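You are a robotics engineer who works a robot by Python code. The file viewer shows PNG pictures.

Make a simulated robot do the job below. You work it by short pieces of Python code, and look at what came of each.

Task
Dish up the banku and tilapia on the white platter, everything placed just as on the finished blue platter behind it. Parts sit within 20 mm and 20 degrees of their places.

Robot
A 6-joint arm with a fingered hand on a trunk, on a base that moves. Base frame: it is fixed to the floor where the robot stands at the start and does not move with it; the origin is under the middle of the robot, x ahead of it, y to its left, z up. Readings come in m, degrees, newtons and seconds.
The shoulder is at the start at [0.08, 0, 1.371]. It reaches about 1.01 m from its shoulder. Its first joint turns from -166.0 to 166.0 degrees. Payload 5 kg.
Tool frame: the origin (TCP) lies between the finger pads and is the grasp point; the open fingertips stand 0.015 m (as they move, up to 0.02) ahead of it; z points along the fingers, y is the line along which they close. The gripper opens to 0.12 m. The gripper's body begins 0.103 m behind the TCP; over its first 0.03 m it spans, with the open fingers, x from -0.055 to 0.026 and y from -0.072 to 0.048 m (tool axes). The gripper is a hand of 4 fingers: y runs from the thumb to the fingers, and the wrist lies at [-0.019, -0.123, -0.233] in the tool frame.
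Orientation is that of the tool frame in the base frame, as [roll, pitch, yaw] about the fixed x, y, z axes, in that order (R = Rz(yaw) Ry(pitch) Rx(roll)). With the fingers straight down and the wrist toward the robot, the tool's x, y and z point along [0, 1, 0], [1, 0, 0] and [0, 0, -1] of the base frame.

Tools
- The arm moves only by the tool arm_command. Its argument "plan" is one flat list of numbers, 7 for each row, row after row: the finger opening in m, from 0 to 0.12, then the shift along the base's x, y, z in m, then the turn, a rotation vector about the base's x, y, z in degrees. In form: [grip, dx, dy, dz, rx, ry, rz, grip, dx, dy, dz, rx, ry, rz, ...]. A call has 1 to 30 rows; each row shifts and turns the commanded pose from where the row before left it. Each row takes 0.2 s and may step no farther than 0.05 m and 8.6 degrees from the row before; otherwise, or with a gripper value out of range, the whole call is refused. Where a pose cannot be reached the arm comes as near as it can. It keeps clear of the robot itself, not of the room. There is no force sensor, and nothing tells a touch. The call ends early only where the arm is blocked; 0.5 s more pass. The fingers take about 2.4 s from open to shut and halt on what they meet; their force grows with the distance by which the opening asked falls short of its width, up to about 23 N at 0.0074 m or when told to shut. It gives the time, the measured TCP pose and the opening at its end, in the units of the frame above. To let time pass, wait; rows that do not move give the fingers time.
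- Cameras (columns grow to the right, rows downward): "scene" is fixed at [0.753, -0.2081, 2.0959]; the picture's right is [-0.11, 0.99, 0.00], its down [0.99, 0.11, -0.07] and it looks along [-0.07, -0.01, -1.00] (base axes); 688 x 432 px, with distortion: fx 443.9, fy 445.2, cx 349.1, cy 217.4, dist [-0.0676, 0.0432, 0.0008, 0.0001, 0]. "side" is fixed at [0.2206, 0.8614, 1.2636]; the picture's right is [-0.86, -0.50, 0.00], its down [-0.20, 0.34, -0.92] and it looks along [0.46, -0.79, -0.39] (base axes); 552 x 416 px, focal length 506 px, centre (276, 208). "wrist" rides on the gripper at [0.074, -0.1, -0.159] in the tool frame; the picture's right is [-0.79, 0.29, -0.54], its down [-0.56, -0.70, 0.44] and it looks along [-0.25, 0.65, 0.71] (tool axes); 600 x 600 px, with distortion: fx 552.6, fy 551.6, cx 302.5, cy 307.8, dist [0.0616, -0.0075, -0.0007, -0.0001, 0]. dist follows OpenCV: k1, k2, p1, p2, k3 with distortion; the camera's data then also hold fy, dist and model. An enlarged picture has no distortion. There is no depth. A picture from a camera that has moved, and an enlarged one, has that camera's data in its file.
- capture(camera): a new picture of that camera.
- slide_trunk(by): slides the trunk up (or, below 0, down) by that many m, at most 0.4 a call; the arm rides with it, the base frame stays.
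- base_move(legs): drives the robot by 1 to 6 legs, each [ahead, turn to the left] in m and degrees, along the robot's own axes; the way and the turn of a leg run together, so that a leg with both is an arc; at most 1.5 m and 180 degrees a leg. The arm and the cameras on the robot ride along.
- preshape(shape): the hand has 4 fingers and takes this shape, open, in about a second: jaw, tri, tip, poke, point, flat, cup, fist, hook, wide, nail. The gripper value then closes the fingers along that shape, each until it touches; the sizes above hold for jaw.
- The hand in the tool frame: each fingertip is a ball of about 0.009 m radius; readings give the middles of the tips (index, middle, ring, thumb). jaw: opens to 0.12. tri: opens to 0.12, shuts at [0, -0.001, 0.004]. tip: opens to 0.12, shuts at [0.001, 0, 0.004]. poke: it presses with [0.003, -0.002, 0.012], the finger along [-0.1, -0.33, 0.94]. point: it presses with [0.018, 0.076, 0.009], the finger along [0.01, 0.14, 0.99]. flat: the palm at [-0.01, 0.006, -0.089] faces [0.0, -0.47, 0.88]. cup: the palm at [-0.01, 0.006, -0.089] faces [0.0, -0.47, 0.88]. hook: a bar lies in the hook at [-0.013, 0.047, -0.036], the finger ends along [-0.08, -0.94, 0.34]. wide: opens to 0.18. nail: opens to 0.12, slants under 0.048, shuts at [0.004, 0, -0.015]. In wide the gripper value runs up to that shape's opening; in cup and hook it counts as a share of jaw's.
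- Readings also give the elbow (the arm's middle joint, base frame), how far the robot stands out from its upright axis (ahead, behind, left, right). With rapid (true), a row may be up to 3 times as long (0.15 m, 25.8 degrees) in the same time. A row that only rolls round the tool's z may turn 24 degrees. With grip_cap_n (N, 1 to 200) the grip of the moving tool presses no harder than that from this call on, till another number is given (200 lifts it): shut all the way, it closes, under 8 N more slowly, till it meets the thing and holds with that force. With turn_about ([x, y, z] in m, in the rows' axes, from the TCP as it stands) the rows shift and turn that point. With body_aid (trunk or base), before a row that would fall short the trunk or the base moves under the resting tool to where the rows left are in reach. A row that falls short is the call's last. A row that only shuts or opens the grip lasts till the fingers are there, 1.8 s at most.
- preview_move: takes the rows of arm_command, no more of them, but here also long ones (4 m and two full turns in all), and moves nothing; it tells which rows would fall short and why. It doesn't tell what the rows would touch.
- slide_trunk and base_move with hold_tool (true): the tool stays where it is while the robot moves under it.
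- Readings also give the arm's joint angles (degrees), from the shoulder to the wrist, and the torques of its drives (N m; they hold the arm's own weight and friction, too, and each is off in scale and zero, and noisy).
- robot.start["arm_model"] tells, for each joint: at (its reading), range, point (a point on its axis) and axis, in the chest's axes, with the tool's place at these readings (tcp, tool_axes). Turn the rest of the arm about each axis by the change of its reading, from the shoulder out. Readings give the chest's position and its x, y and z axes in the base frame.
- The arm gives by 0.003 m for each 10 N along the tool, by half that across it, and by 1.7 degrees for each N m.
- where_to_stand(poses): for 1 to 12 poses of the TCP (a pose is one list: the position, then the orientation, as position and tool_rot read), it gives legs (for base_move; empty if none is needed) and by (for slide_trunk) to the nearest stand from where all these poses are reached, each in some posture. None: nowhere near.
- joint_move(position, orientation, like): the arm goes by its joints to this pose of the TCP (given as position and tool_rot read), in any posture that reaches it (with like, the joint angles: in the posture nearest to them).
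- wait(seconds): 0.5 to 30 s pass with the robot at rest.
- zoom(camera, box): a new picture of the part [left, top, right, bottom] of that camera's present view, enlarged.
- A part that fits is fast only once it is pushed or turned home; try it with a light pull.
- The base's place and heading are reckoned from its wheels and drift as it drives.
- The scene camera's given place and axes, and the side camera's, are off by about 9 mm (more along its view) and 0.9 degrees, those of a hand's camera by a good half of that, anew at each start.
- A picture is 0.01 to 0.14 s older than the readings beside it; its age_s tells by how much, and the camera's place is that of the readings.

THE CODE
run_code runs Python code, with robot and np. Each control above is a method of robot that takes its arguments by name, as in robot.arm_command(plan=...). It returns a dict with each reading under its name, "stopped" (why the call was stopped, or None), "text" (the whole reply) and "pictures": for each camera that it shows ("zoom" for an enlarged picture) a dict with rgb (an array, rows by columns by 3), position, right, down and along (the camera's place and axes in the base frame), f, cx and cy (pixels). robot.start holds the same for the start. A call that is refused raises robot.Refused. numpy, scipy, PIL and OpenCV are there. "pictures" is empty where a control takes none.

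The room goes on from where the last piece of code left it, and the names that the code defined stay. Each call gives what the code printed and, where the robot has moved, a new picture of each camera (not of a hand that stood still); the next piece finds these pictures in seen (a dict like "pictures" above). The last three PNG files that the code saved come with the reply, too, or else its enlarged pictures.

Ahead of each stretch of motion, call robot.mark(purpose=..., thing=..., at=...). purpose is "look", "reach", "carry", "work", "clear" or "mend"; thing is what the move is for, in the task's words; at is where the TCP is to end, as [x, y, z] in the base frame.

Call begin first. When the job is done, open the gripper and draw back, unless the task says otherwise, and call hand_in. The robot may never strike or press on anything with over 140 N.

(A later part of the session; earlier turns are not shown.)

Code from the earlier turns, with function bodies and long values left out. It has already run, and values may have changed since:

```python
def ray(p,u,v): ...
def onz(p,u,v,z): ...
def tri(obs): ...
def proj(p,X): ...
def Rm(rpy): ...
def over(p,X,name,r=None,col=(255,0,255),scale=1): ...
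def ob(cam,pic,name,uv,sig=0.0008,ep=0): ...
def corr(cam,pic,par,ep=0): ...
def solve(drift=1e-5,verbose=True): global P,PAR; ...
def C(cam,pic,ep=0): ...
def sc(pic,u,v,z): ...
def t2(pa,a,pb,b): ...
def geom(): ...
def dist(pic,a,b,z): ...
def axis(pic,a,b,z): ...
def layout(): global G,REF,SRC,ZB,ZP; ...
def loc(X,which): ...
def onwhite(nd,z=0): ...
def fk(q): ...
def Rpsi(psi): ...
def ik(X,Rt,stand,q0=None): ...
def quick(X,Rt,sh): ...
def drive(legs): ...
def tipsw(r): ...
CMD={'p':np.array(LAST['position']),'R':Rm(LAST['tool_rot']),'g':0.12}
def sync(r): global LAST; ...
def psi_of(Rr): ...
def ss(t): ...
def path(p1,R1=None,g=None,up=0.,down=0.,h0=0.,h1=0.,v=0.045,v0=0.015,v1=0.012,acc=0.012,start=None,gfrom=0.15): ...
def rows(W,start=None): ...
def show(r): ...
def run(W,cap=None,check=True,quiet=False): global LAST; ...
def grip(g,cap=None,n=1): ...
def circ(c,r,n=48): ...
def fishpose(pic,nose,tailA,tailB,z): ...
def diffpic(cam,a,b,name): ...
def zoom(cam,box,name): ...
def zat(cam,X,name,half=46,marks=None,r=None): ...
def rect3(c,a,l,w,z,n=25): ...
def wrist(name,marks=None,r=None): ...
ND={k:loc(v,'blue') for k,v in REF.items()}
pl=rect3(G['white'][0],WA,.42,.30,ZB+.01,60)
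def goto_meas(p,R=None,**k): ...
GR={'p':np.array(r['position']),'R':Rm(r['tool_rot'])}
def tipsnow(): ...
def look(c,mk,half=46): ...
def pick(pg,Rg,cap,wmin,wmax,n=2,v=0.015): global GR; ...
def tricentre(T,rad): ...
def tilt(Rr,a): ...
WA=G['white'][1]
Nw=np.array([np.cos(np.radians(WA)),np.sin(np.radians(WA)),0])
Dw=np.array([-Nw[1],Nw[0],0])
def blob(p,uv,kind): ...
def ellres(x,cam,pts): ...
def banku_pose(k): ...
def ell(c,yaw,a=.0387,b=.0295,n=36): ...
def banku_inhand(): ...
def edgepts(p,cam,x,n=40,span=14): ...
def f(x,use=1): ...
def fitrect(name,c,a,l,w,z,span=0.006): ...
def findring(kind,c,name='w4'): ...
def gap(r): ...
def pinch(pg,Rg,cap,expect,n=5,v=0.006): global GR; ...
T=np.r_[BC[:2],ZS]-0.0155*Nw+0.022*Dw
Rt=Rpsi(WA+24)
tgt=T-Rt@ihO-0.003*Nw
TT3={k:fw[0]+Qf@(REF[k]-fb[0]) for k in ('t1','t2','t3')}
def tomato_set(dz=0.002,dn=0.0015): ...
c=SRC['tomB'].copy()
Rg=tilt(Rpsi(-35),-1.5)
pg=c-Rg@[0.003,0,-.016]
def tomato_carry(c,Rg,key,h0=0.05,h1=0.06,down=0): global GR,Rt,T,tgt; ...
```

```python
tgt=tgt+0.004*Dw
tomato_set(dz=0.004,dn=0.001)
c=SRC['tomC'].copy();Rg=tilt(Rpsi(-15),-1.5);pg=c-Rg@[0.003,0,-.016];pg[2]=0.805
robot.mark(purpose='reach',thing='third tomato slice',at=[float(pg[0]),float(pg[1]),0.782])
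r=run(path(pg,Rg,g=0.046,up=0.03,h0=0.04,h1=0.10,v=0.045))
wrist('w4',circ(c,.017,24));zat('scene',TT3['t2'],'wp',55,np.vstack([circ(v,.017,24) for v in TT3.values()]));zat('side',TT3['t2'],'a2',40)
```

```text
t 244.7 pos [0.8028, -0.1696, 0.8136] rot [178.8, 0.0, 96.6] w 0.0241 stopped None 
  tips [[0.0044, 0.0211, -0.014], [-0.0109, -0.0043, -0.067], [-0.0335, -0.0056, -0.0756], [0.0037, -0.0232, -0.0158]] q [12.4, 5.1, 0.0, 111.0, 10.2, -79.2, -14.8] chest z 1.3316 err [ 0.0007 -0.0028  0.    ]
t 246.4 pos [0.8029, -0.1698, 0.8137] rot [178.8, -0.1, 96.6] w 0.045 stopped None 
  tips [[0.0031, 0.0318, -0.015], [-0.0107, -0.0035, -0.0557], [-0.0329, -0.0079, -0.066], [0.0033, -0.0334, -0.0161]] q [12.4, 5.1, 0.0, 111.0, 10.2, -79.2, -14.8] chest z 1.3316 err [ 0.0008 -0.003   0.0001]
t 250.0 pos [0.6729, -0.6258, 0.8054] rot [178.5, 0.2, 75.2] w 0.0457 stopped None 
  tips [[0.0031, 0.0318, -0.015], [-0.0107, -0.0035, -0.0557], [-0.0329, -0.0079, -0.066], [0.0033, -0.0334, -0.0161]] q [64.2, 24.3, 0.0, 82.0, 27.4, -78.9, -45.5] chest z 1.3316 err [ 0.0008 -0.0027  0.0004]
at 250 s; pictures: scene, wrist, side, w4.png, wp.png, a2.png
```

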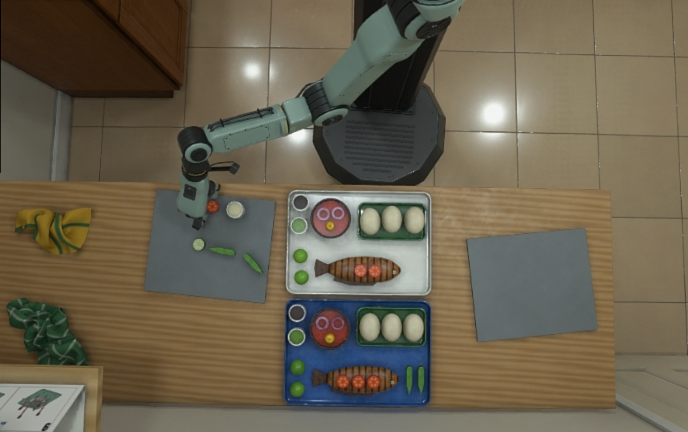

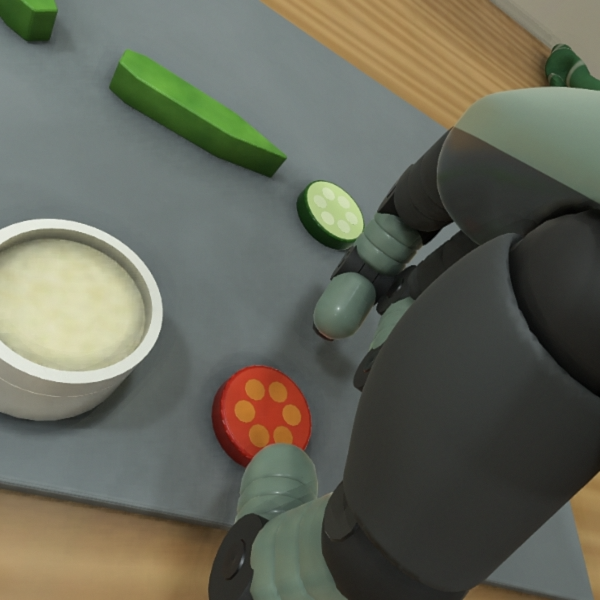

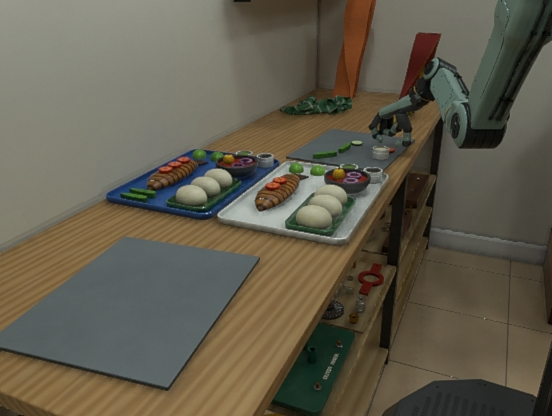

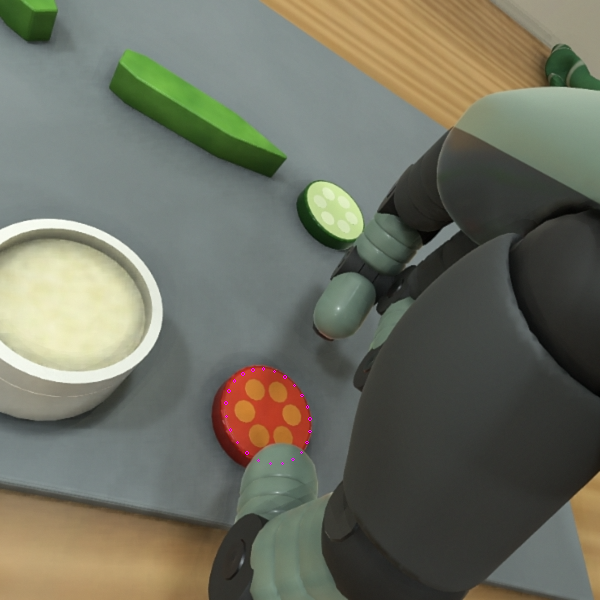

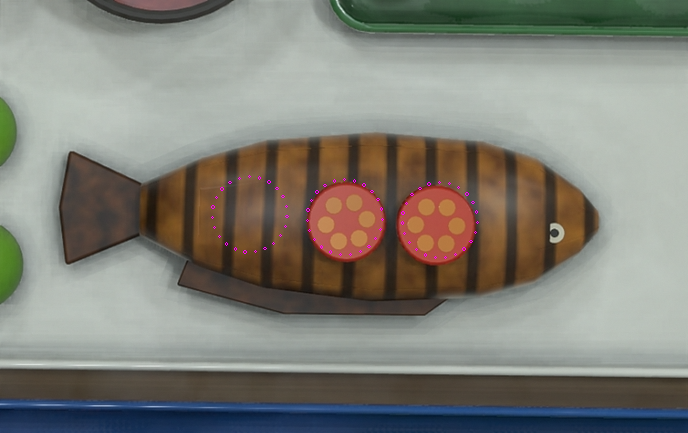

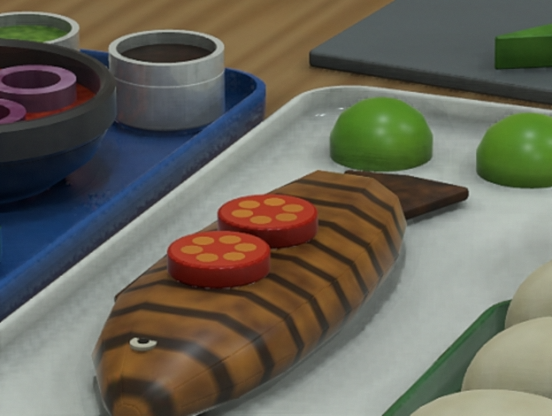

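```python
tomato_carry(c,Rg,'t1',h0=0.07,h1=0.05)
```

```text
t 252.8 pos [0.6724, -0.624, 0.7825] rot [178.2, 0.3, 75.2] w 0.0293 stopped None 
  tips [[0.0036, 0.0232, -0.0151], [-0.0105, -0.0034, -0.0637], [-0.0332, -0.0076, -0.0717], [0.0025, -0.0249, -0.0161]] q [64.1, 23.6, 0.0, 79.2, 27.8, -75.7, -47.2] chest z 1.331 err [ 0.0009 -0.0027  0.0033]
t 258.4 pos [0.8066, -0.2146, 0.8314] rot [178.7, -0.2, 96.1] w 0.0262 stopped None 
  tips [[0.0042, 0.0216, -0.0158], [-0.0117, -0.0029, -0.0673], [-0.0326, -0.0056, -0.0766], [0.0031, -0.0231, -0.0168]] q [18.6, 7.8, 0.0, 110.7, 13.8, -82.6, -19.4] chest z 1.332 err [ 0.0018 -0.0007  0.0009]
0.026700000000000005
at 258 s; pictures: scene, wrist, side, w4.png, a2.png
```

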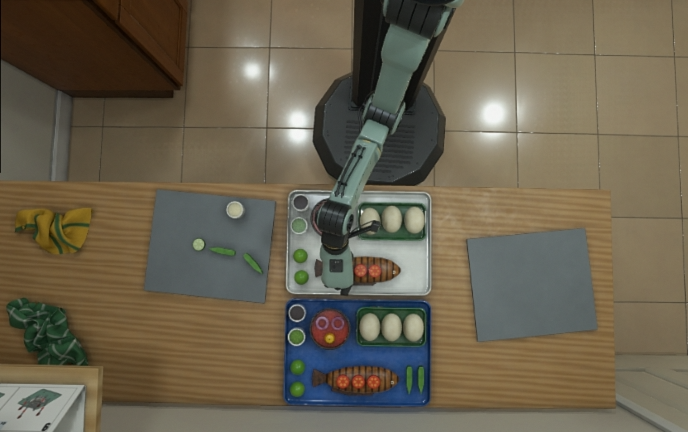

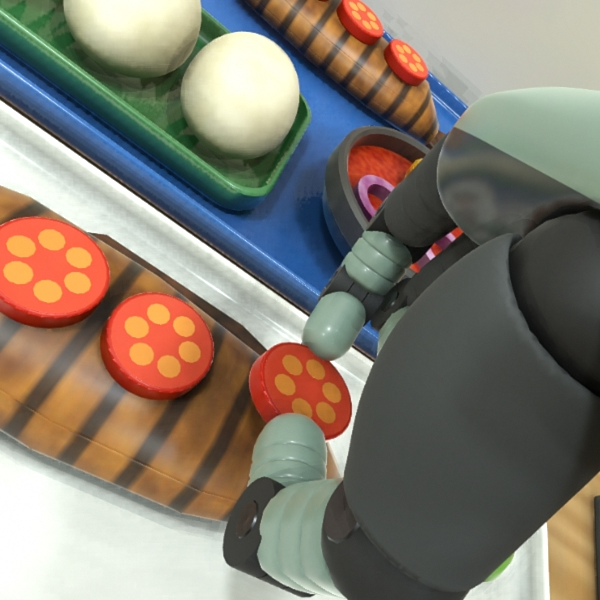

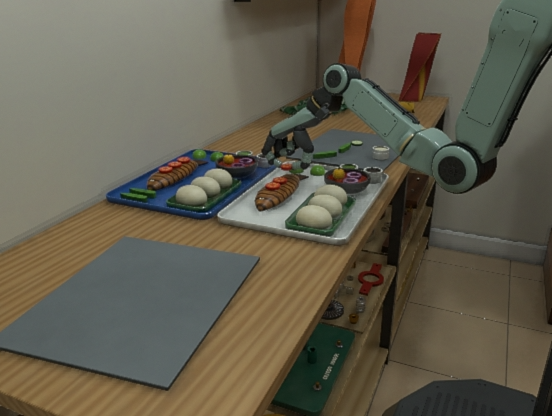

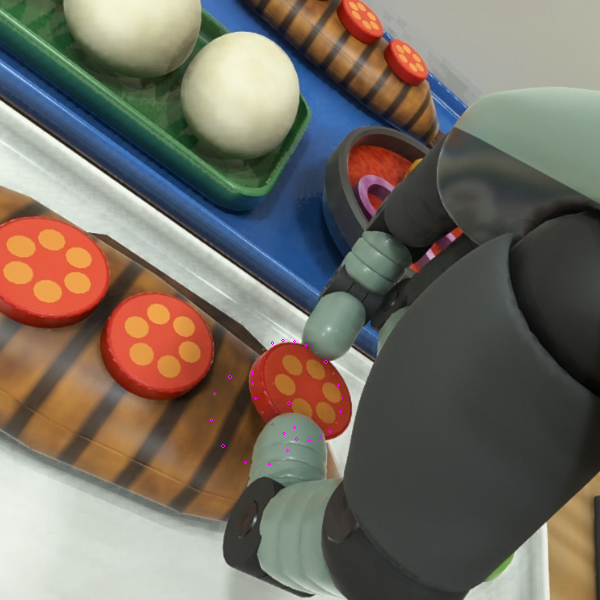

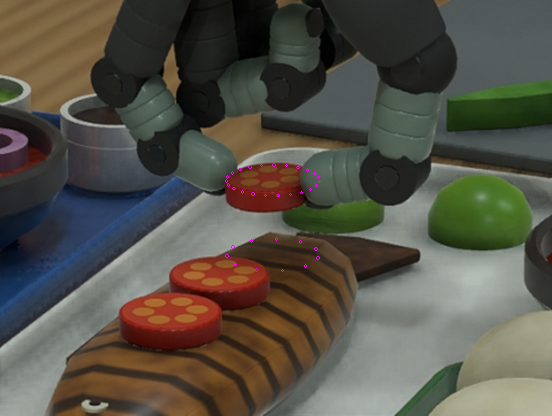

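```python
tgt=tgt+0.0025*Dw
tomato_set(dz=0.002,dn=-0.0003)
sh=lambda zc:np.array([0.2062+0.08,-0.1391+0.0036,zc])
for zc in (1.332,1.38,1.40,1.42):
    print(zc,[np.round(quick(X,Rpsi(p),sh(zc))[:2],3) for X,p in (((.765,-.03,.85),96),((.772,.008,.85),-84),((.772,.008,.88),-84),((.8,-.555,.805),-2))])
```

```text
t 259.3 pos [0.804, -0.2141, 0.8121] rot [178.7, -0.2, 96.1] w 0.0262 stopped None 
  tips [[0.0042, 0.0216, -0.0158], [-0.0117, -0.0029, -0.0673], [-0.0326, -0.0056, -0.0766], [0.0031, -0.0231, -0.0168]] q [18.5, 6.7, 0.0, 108.8, 13.8, -79.6, -20.0] chest z 1.332 err [-0.0002 -0.0027 -0.0004]
t 260.9 pos [0.8043, -0.2142, 0.8125] rot [178.7, -0.2, 96.1] w 0.0454 stopped None 
  tips [[0.0025, 0.0313, -0.0145], [-0.011, -0.0038, -0.0562], [-0.0335, -0.0086, -0.0661], [0.0029, -0.0329, -0.017]] q [18.5, 6.7, 0.0, 108.8, 13.8, -79.6, -20.0] chest z 1.332 err [ 0.0001 -0.0028  0.    ]
1.332 [array([  0.569, 109.951]), array([  0.581, 119.039]), array([  0.569, 122.433]), array([ 0.654, 70.408])]
1.38 [array([  0.591, 104.228]), array([  0.603, 113.28 ]), array([  0.589, 116.926]), array([ 0.677, 63.472])]
1.4 [array([  0.602, 101.752]), array([  0.613, 110.76 ]), array([  0.598, 114.513]), array([ 0.687, 60.394])]
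1.42 [array([ 0.612, 99.219]), array([  0.624, 108.166]), array([  0.608, 112.029]), array([ 0.698, 57.161])]
at 261 s; pictures: scene, wrist, side
```

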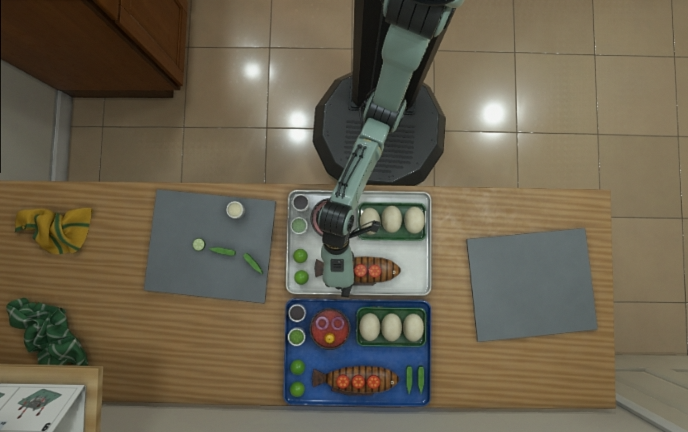

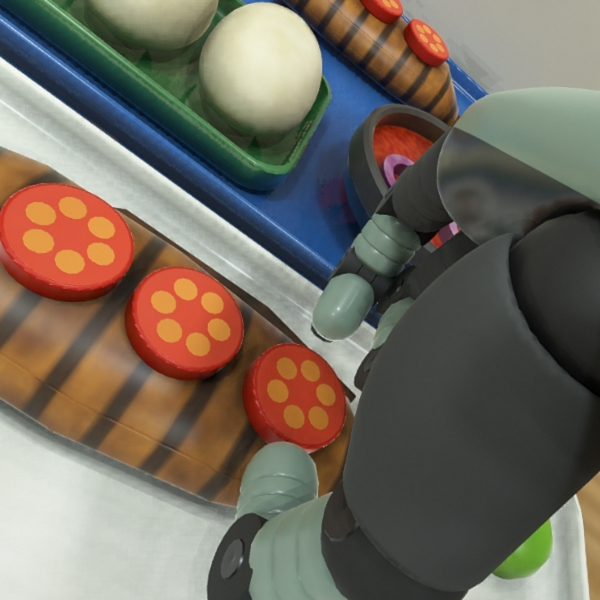

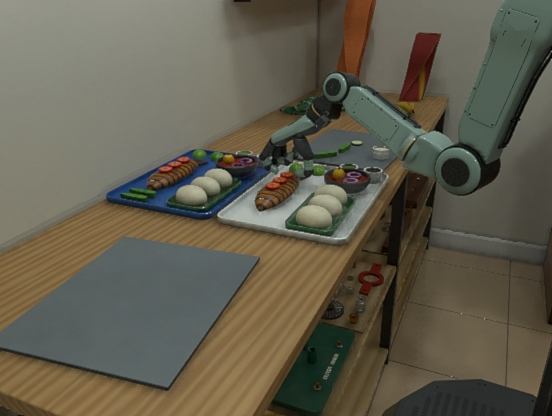

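```python
robot.mark(purpose='clear',thing='tomato slice',at=[0.804,-0.214,0.902])
r=robot.slide_trunk(by=0.09);CMD['p']=CMD['p']+[0,0,0.09];LAST=r;show(r)
r=robot.preshape(shape='tri');LAST=r;CMD['g']=0.12
zo=ZB+.0152
def okra(stem,tip):
    d=tip-stem;d[2]=0;l=np.linalg.norm(d);d/=l;return dict(stem=stem,tip=tip,ax=d,yaw=np.degrees(np.arctan2(d[1],d[0])),l=l)
def okline(o,z=None):
    n=np.array([-o['ax'][1],o['ax'][0],0]);K=[(0,.004),(.008,.008),(.053,.0072),(.081,0),(.053,-.0072),(.008,-.008),(0,-.004),(0,.004)]
    K=[o['stem']+a*o['ax']+b*n for a,b in K];X=np.vstack([np.linspace(K[i],K[i+1],5) for i in range(7)])
    if z is not None: X[:,2]=z
    return X
OK1=okra(sc('left2',420,242,zo),sc('left2',335,228,zo));OK2=okra(sc('left2',454,246,zo),sc('left2',514,310,zo));print(OK1,OK2)
print('model',okra(sc('b3',555,158,zo-.002),sc('b3',555,279,zo-.002)))
Rg=tilt(Rpsi(OK1['yaw']+90),-1.5);pg=OK1['stem']+0.026*OK1['ax'];pg[2]=0.8045
robot.mark(purpose='reach',thing='okra',at=[float(v) for v in pg])
r=run(path(pg+[0,0,0.028],Rg,g=0.032,h0=0.0,h1=0.06,gfrom=0,v=0.04))
wrist('w4',np.vstack([okline(OK1),okline(OK2),tipsw(r)]));zat('scene',pg,'a1',55,np.vstack([okline(OK1),okline(OK2)]));zat('side',pg+[0,0,.01],'a2',40,tipsw(r),0.009)
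```

```text
t 262.6 pos [0.8053, -0.2132, 0.9017] rot [178.7, -0.2, 96.1] w 0.0454 stopped None 
  tips [[0.0025, 0.0313, -0.0145], [-0.011, -0.0038, -0.0562], [-0.0335, -0.0086, -0.0661], [0.0029, -0.0329, -0.017]] q [18.4, 6.7, 0.0, 108.8, 13.7, -79.6, -20.0] chest z 1.4214 err [ 0.0011 -0.0018 -0.0008]
{'stem': array([ 0.7996, -0.5348,  0.8023]), 'tip': array([ 0.7967, -0.6105,  0.8023]), 'ax': array([-0.0377, -0.9993,  0.    ]), 'yaw': np.float64(-92.15952343864564), 'l': np.float64(0.07581767776743956)} {'stem': array([ 0.7993, -0.5047,  0.8023]), 'tip': array([ 0.848 , -0.4448,  0.8023]), 'ax': array([0.6305, 0.7762, 0.    ]), 'yaw': np.float64(50.91290818354582), 'l': np.float64(0.07721074217227138)}
model {'stem': array([1.0576, 0.0064, 0.8003]), 'tip': array([1.1357, 0.0154, 0.8003]), 'ax': array([0.9935, 0.1141, 0.    ]), 'yaw': np.float64(6.553947702957737), 'l': np.float64(0.0786973296512986)}
t 266.5 pos [0.7989, -0.5626, 0.8324] rot [178.8, 0.1, 88.2] w 0.0331 stopped None 
  tips [[0.0106, 0.0241, 0.0052], [-0.0109, 0.0247, 0.0039], [-0.033, -0.0088, -0.0646], [-0.0005, -0.0259, 0.0026]] q [51.5, 31.5, 0.0, 59.9, 29.5, -66.2, -53.0] chest z 1.4214 err [ 0.0003 -0.0019 -0.0001]
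at 266 s; pictures: scene, wrist, side, w4.png, a1.png, a2.png
```

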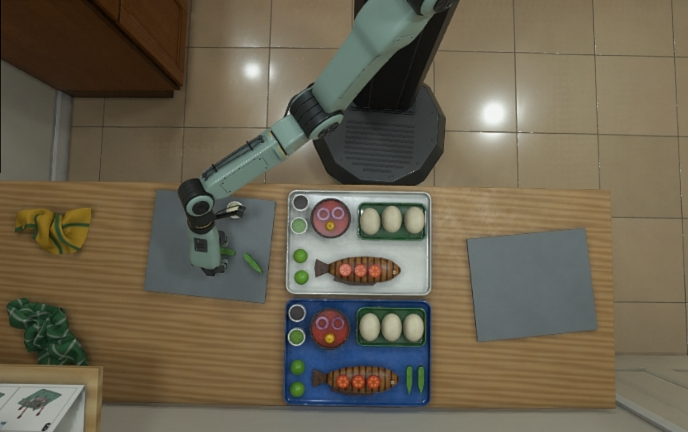

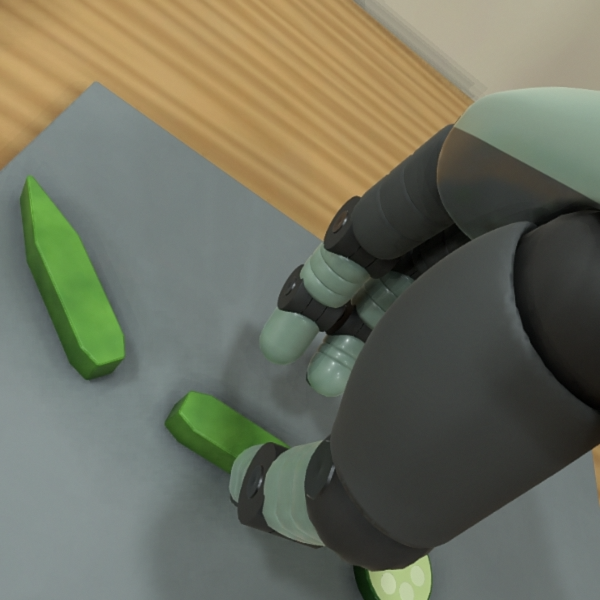

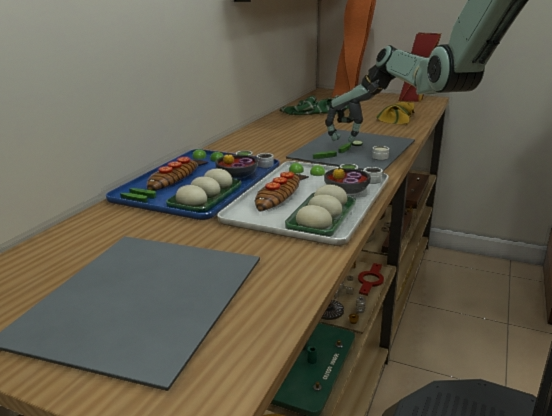

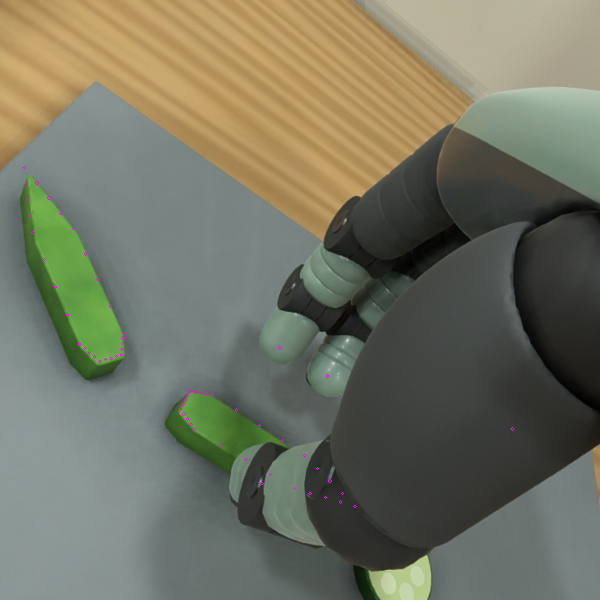

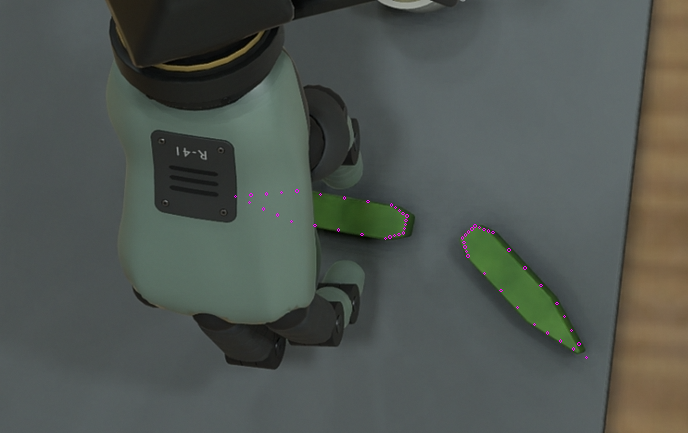

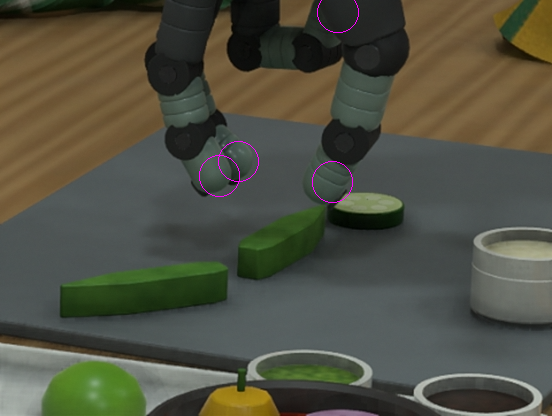

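```python
pg[2]=0.8038
r=pinch(pg,Rg,6,0.014,n=5);print(tipsw(r))
robot.mark(purpose='carry',thing='okra',at=[float(v) for v in onwhite([0.06,0.141],0.803)])
assert 0.004<gap(r)<0.016
r=run(path(CMD['p']+[0,0,0.024],v=0.008,v0=0.006,v1=0.016,acc=0.005));print(gap(r))
zat('side',pg+[0,0,.01],'a2',40);zat('scene',pg,'a1',55)
```

```text
down at [0.8004, -0.5608, 0.8043]
t 270.1 pos [0.8009, -0.5615, 0.8047] rot [178.8, 0.1, 88.0] w 0.0114 stopped None 
  tips [[0.0123, 0.0122, 0.0057], [-0.0119, 0.013, 0.005], [-0.0329, -0.0077, -0.075], [0.0001, -0.0179, 0.0026]] q [51.4, 31.9, 0.0, 54.3, 30.7, -61.6, -55.8] chest z 1.4214 err [ 0.0025 -0.002   0.0008]
gap 0.012100000000000003
[[ 0.8136 -0.5496  0.7992]
 [ 0.8136 -0.5739  0.8   ]
 [ 0.7905 -0.5939  0.8796]
 [ 0.7831 -0.5608  0.8017]]
t 271.3 pos [0.7996, -0.5605, 0.8282] rot [178.8, 0.1, 88.0] w 0.0118 stopped None 
  tips [[0.0123, 0.0122, 0.0057], [-0.0119, 0.013, 0.005], [-0.0339, -0.0053, -0.0774], [-0.0001, -0.0191, 0.0027]] q [51.3, 31.2, 0.0, 59.7, 29.6, -65.5, -53.2] chest z 1.4214 err [ 0.0012 -0.001   0.0003]
0.013300000000000003
at 271 s; pictures: scene, wrist, side, a2.png, a1.png
```

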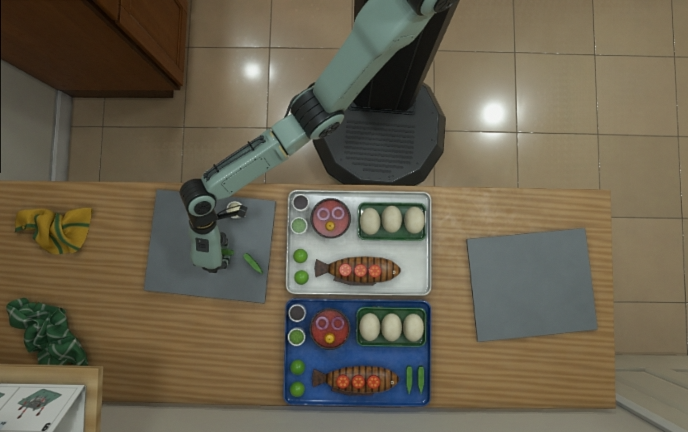

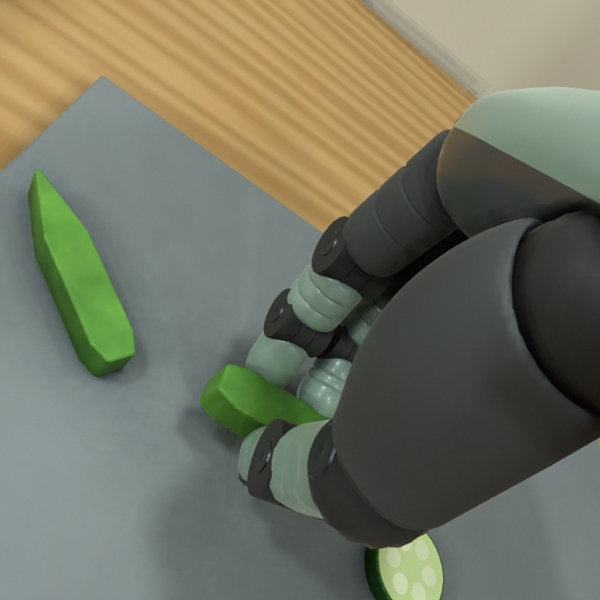

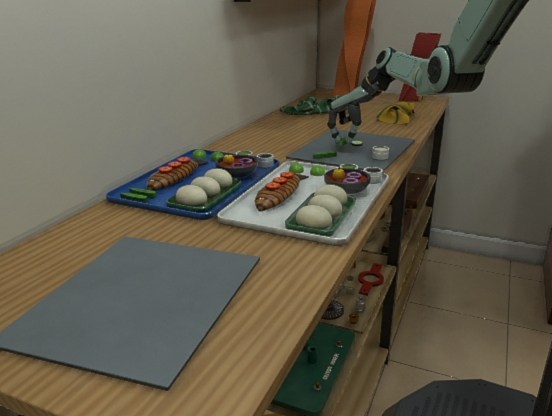

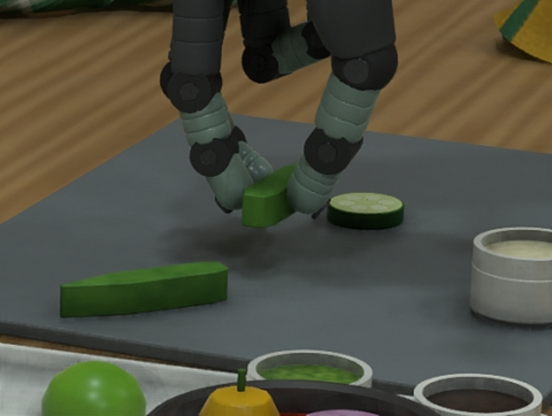

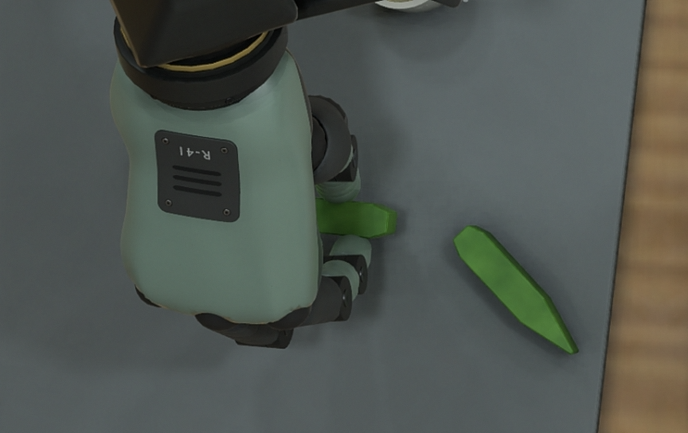

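```python
print(ND['okI'],ND['okO'],loc(sc('white3',494,312,ZP+.008),'white'))
stem=onwhite([0.034,0.143],ZP+.0152);TI=okra(stem,stem+0.078*Nw)
Rt=tilt(Rpsi(WA+90),-1.5);tgt=stem-Rt@[0.026,-0.003,0]-0.001*Nw;tgt[2]=GR['p'][2]-0.0015
r=run(path(tgt+[0,0,0.03],Rt,up=0.01,h0=0.07,h1=0.07,v=0.038,v0=0.01,v1=0.008,acc=0.007));print(gap(r))
mk=np.vstack([okline(TI,ZP+.0152+.03),pl])
wrist('w4',mk);zat('scene',tgt,'a1',55,mk);zat('side',tgt+[0,0,.015],'a2',46,np.vstack([mk,tgt+np.array([[0,-.021,.003]])@Rt.T]))
```

```text
[0.0769 0.1487] [0.0764 0.182 ] [0.0794 0.122 ]
t 275.9 pos [0.7671, -0.0296, 0.8326] rot [178.7, 0.2, -174.0] w 0.0117 stopped None 
  tips [[0.0123, 0.0122, 0.0057], [-0.0119, 0.013, 0.005], [-0.0339, -0.0053, -0.0774], [0.0005, -0.0185, 0.0036]] q [4.8, 19.4, 0.0, 79.5, 38.8, -101.9, -91.0] chest z 1.4214 err [ 0.0013 -0.0018 -0.0006]
0.0127
at 276 s; pictures: scene, wrist, side, w4.png, a1.png, a2.png
```

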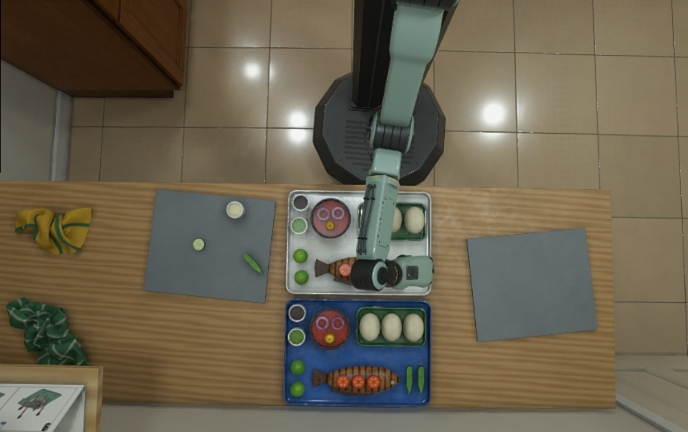

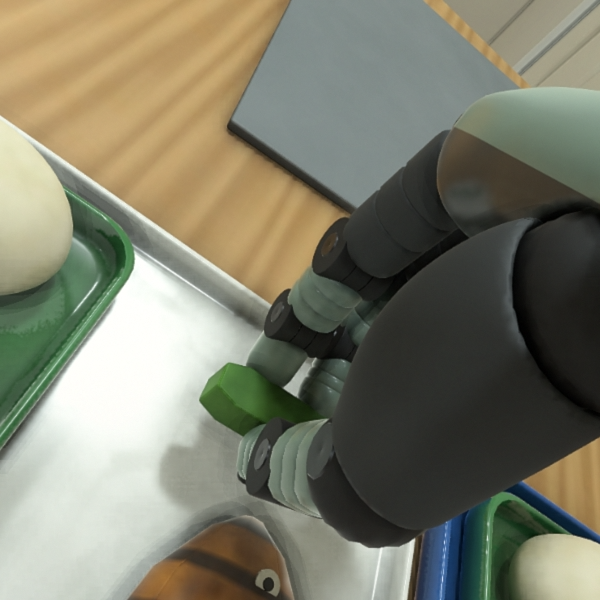

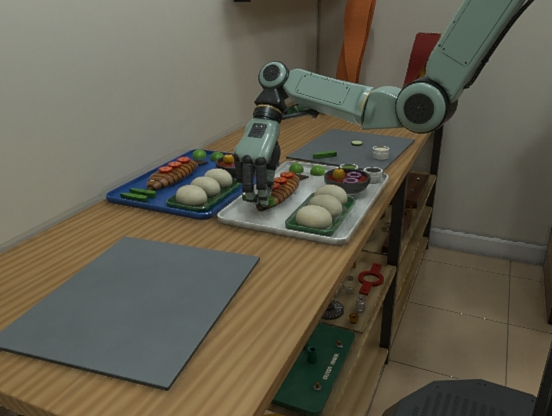

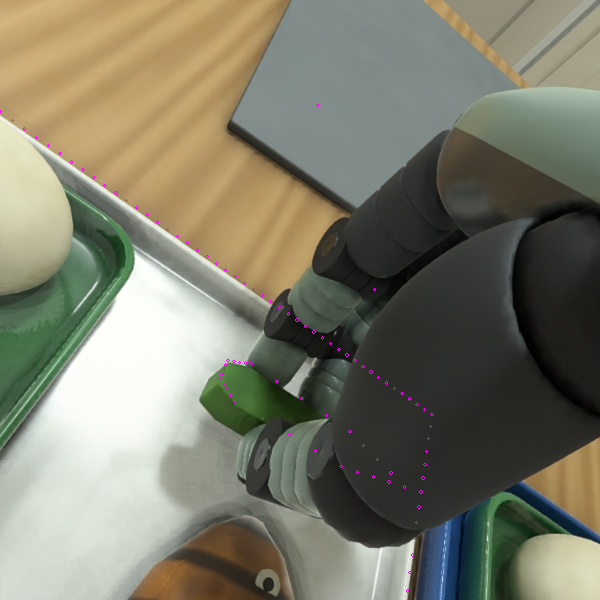

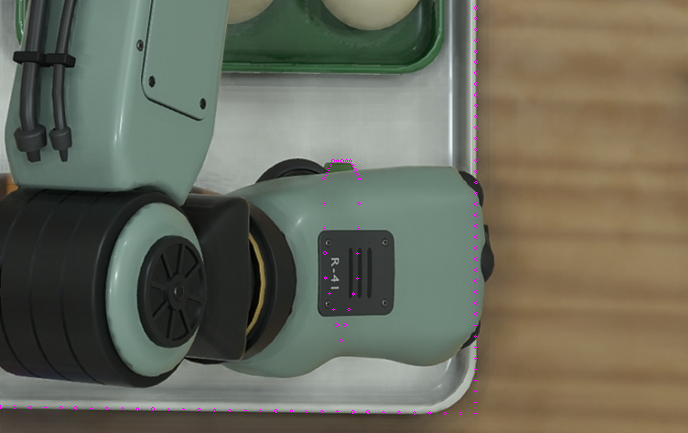

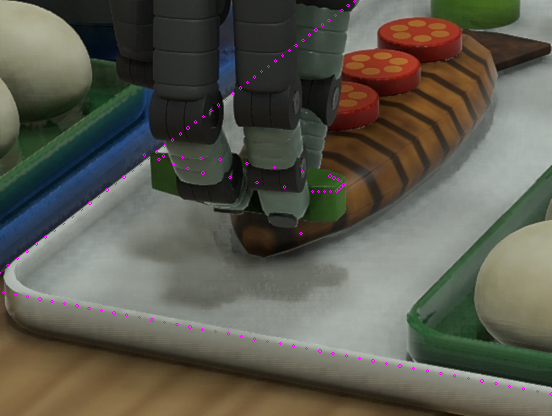

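```python
r=run(path(tgt+[-0.0005,0.0005,0.0005],Rt,v=0.012,v1=0.004))
robot.mark(purpose='clear',thing='okra',at=[float(tgt[0]),float(tgt[1]),0.84])
r=grip(0.025,cap=10)
Rg=tilt(Rpsi(OK2['yaw']-90),-1.5);pg=OK2['stem']+0.032*OK2['ax'];pg[2]=0.8040
robot.mark(purpose='reach',thing='second okra',at=[float(v) for v in pg])
r=run(path(pg+[0,0,0.028],Rg,g=0.032,up=0.04,h0=0.04,h1=0.07,v=0.045))
wrist('w4',np.vstack([okline(OK2),tipsw(r)]));p=zoom('scene',[365,240,445,300],'wp');over(C('scene',p),np.vstack([okline(TI),pl]),'wp')
```

```text
t 277.0 pos [0.7662, -0.0281, 0.8024] rot [178.7, 0.2, -174.0] w 0.0117 stopped None 
  tips [[0.0123, 0.0122, 0.0057], [-0.0119, 0.013, 0.005], [-0.0339, -0.0053, -0.0774], [0.0005, -0.0185, 0.0036]] q [4.7, 19.3, 0.0, 74.8, 38.3, -98.0, -94.1] chest z 1.4214 err [ 0.0009 -0.0008 -0.0013]
t 278.5 pos [0.7659, -0.028, 0.8028] rot [178.7, 0.2, -174.0] w 0.0262 stopped None 
  tips [[0.012, 0.0221, 0.0055], [-0.0115, 0.0216, 0.0053], [-0.0332, -0.0075, -0.0669], [-0.0007, -0.024, 0.0026]] q [4.7, 19.2, 0.0, 74.9, 38.3, -98.0, -94.0] chest z 1.4214 err [ 0.0006 -0.0007 -0.0009]
t 283.4 pos [0.8206, -0.4798, 0.833] rot [178.5, -0.1, 51.1] w 0.0296 stopped None 
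  tips [[0.0126, 0.0252, 0.0045], [-0.011, 0.0248, 0.0058], [-0.0337, -0.0083, -0.0662], [0.0003, -0.0266, 0.0034]] q [36.1, 18.3, 0.0, 80.9, -3.8, -60.9, 6.0] chest z 1.4214 err [0.0011 0.0001 0.001 ]
at 283 s; pictures: scene, wrist, side, w4.png, wp.png
```

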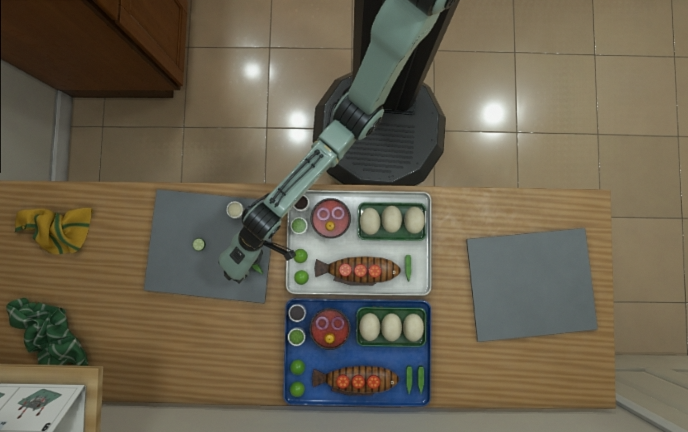

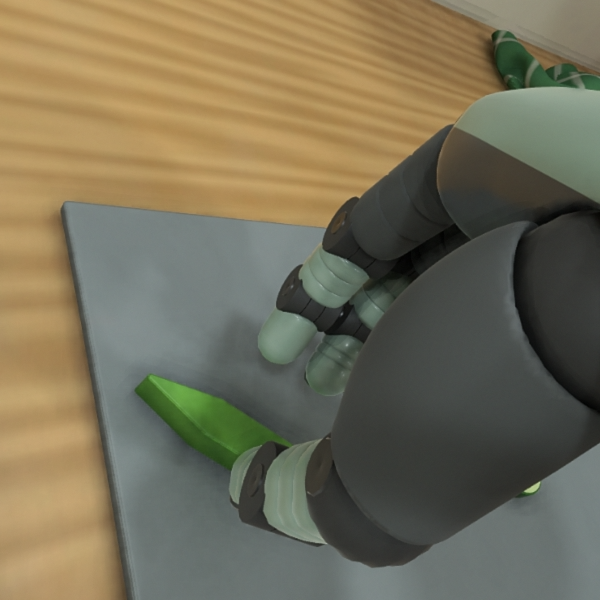

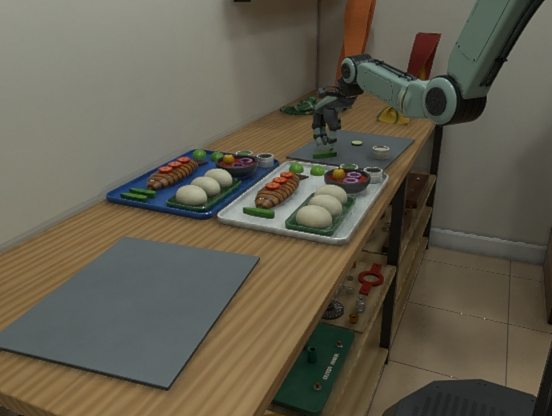

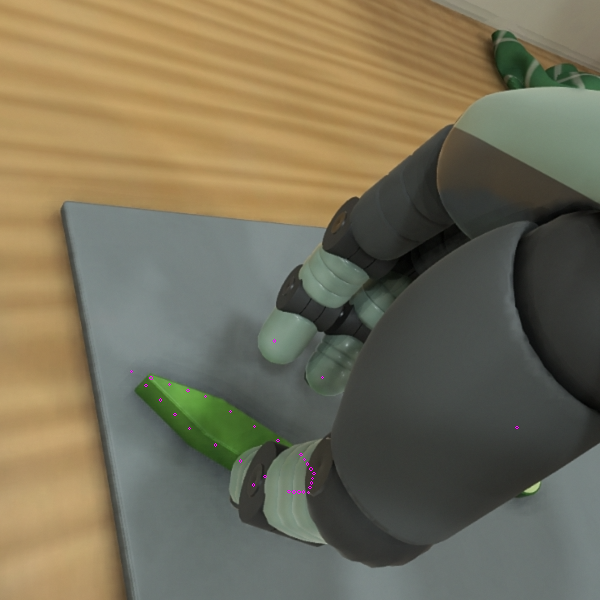

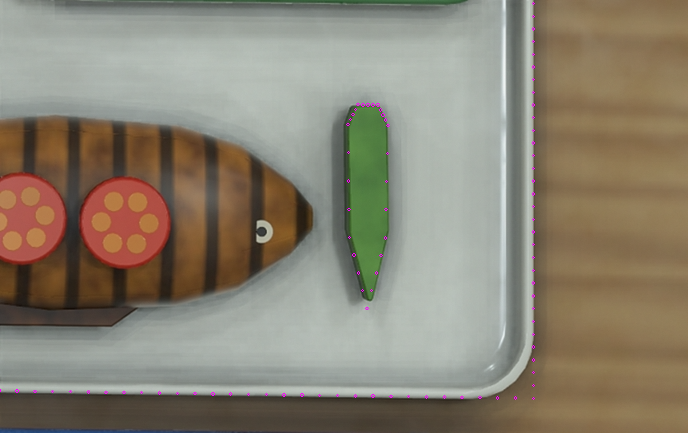

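```python
pg=pg+Rg@[0,0.001,0];pg[2]=0.8040
r=pinch(pg,Rg,6,0.014,n=5);assert 0.004<gap(r)<0.016
yc=(GR['tips'][:2,1].mean()+GR['tips'][3,1])/2
Rt=tilt(Rpsi(WA-90),-1.5);tgt=onwhite([0.0375+0.032-0.001,0.1788],0);tgt[2]=GR['p'][2]-0.002+0.0025
stem=tgt+Rt@[-0.032,yc,0];stem[2]=ZP+.0152;TO=okra(stem,stem+0.078*Nw);print(loc(stem,'white'))
robot.mark(purpose='carry',thing='second okra',at=[float(v) for v in tgt])
W1_=path(CMD['p']+[0,0,0.024],v=0.008,v0=0.006,v1=0.016,acc=0.005)
W2_=path(tgt+[0,0,0.025],Rt,up=0.012,h0=0.07,h1=0.05,v=0.038,v0=0.01,v1=0.008,acc=0.007,start=W1_[-1])
print(robot.preview_move(plan=rows(W1_+W2_))['text'])
r=run(W1_,quiet=True);assert 0.004<gap(r)<0.016
r=run(W2_);print(gap(r))
mk=np.vstack([okline(TO,ZP+.0152+.0275),okline(TI),pl])
wrist('w4',mk);zat('scene',tgt,'a1',55,mk);zat('side',tgt+[0,0,.015],'a2',46,mk)
```

```text
down at [0.8205, -0.4801, 0.8043]
t 286.7 pos [0.8205, -0.4802, 0.8042] rot [178.6, 0.0, 50.9] w 0.0106 stopped None 
  tips [[0.0115, 0.0121, 0.005], [-0.0118, 0.0139, 0.0053], [-0.0332, -0.0073, -0.0748], [-0.0009, -0.018, 0.003]] q [36.1, 18.3, 0.0, 76.2, -4.3, -56.3, 6.8] chest z 1.4214 err [0.001  0.0003 0.0009]
gap 0.0121
[0.0365 0.1813]
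every row is in reach
fingertips at the last pose, as now bent (base frame): [[0.785, -0.006, 0.826], [0.762, -0.01, 0.826], [0.739, 0.01, 0.905], [0.77, 0.023, 0.827]]
t 292.4 pos [0.7723, 0.006, 0.8313] rot [178.7, 0.2, 6.2] w 0.0106 stopped None 
  tips [[0.0115, 0.0121, 0.005], [-0.0118, 0.0139, 0.0053], [-0.0335, -0.0062, -0.0783], [-0.0009, -0.018, 0.003]] q [-27.7, 21.4, 0.0, 76.1, -37.1, -110.8, 104.7] chest z 1.4214 err [0.0007 0.0002 0.0016]
0.0121
at 292 s; pictures: scene, wrist, side, w4.png, a1.png, a2.png
```

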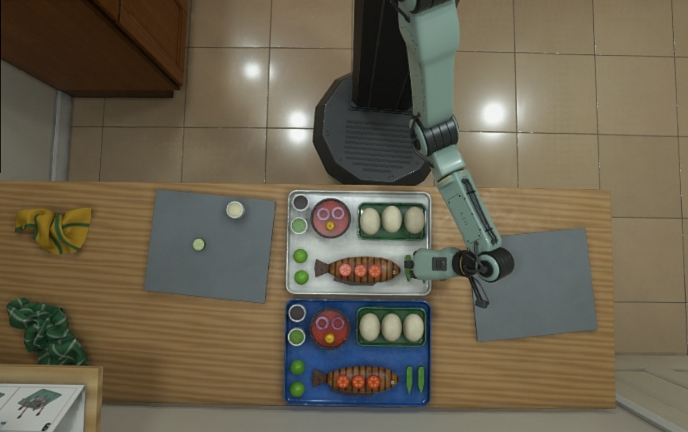

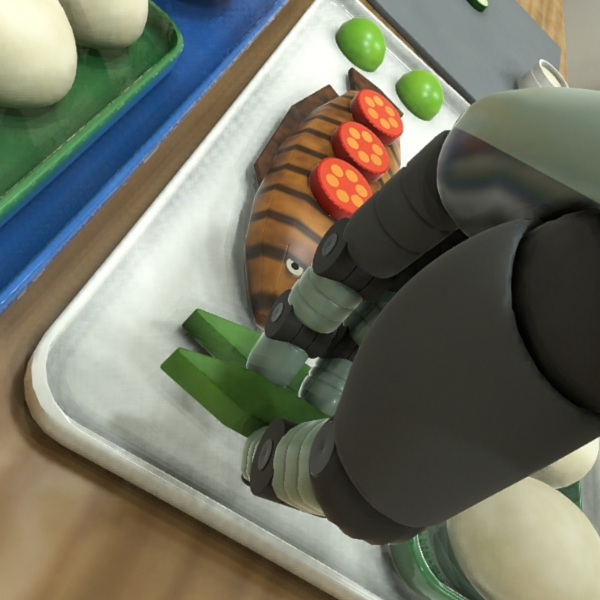

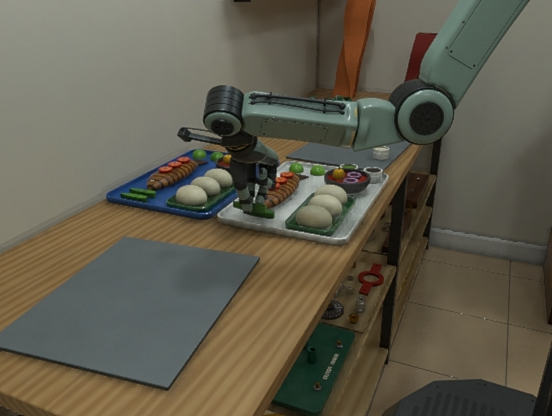

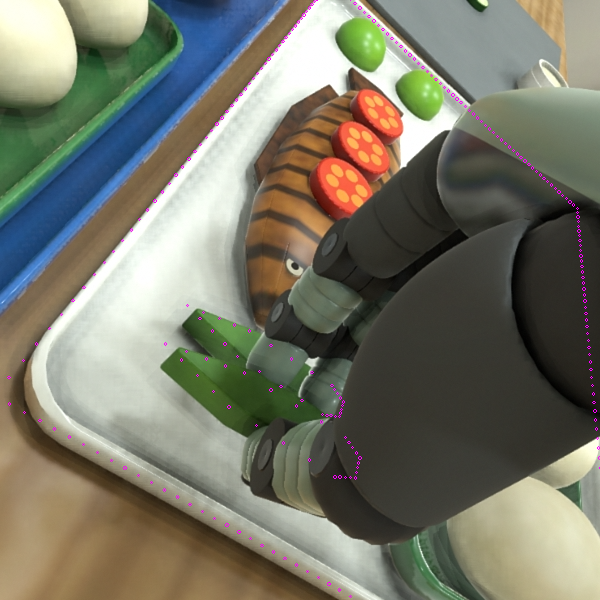

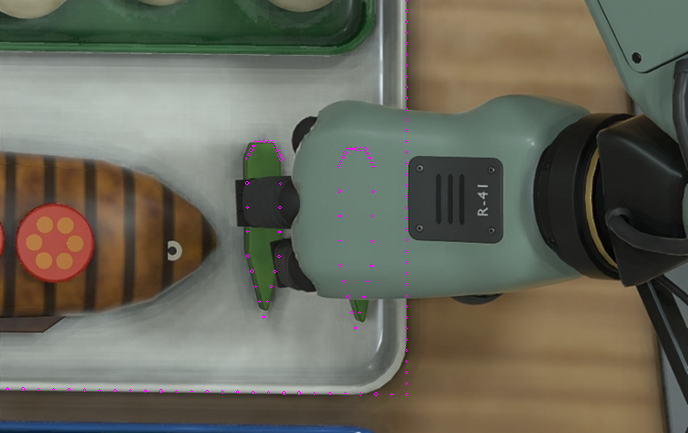

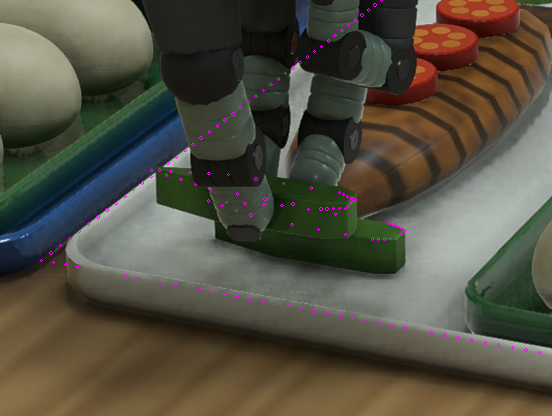

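```python
r=run(path(tgt-0.0015*Dw+[0,0,-0.0015],Rt,down=0.012,v=0.01,v1=0.004))
robot.mark(purpose='clear',thing='second okra',at=[0.70,0.20,0.95])
r=grip(0.020,cap=10)
wrist('w4')
r=run(path(CMD['p']+[0,0,0.035],v=0.015,v0=0.006,v1=0.02,acc=0.005))
wrist('w5');zat('side',tgt+[0,0,.015],'a2',46)
```

```text
t 293.6 pos [0.7728, 0.0034, 0.8039] rot [178.7, 0.2, 6.2] w 0.0106 stopped None 
  tips [[0.0115, 0.0121, 0.005], [-0.0118, 0.0139, 0.0053], [-0.0335, -0.0062, -0.0783], [-0.0009, -0.018, 0.003]] q [-27.6, 21.2, 0.0, 71.8, -36.2, -107.2, 107.3] chest z 1.4214 err [ 0.001  -0.0009  0.0007]
t 295.0 pos [0.7723, 0.0022, 0.8033] rot [178.7, 0.2, 6.1] w 0.02 stopped None 
  tips [[0.0117, 0.0174, 0.0051], [-0.0123, 0.0185, 0.0051], [-0.0335, -0.0062, -0.0783], [0.0, -0.0187, 0.0025]] q [-27.5, 21.3, 0.0, 71.7, -36.3, -107.1, 107.3] chest z 1.4214 err [ 0.0005 -0.0021  0.0001]
t 296.2 pos [0.7716, 0.0041, 0.8378] rot [178.8, 0.2, 6.2] w 0.0189 stopped None 
  tips [[0.0122, 0.0189, 0.0045], [-0.0116, 0.0189, 0.0054], [-0.0329, -0.0077, -0.0671], [-0.0002, -0.0216, 0.0039]] q [-27.6, 21.2, 0.0, 77.7, -37.4, -111.8, 103.6] chest z 1.4214 err [-0.0002 -0.0002 -0.0004]
at 296 s; pictures: scene, wrist, side, w4.png, w5.png, a2.png
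```

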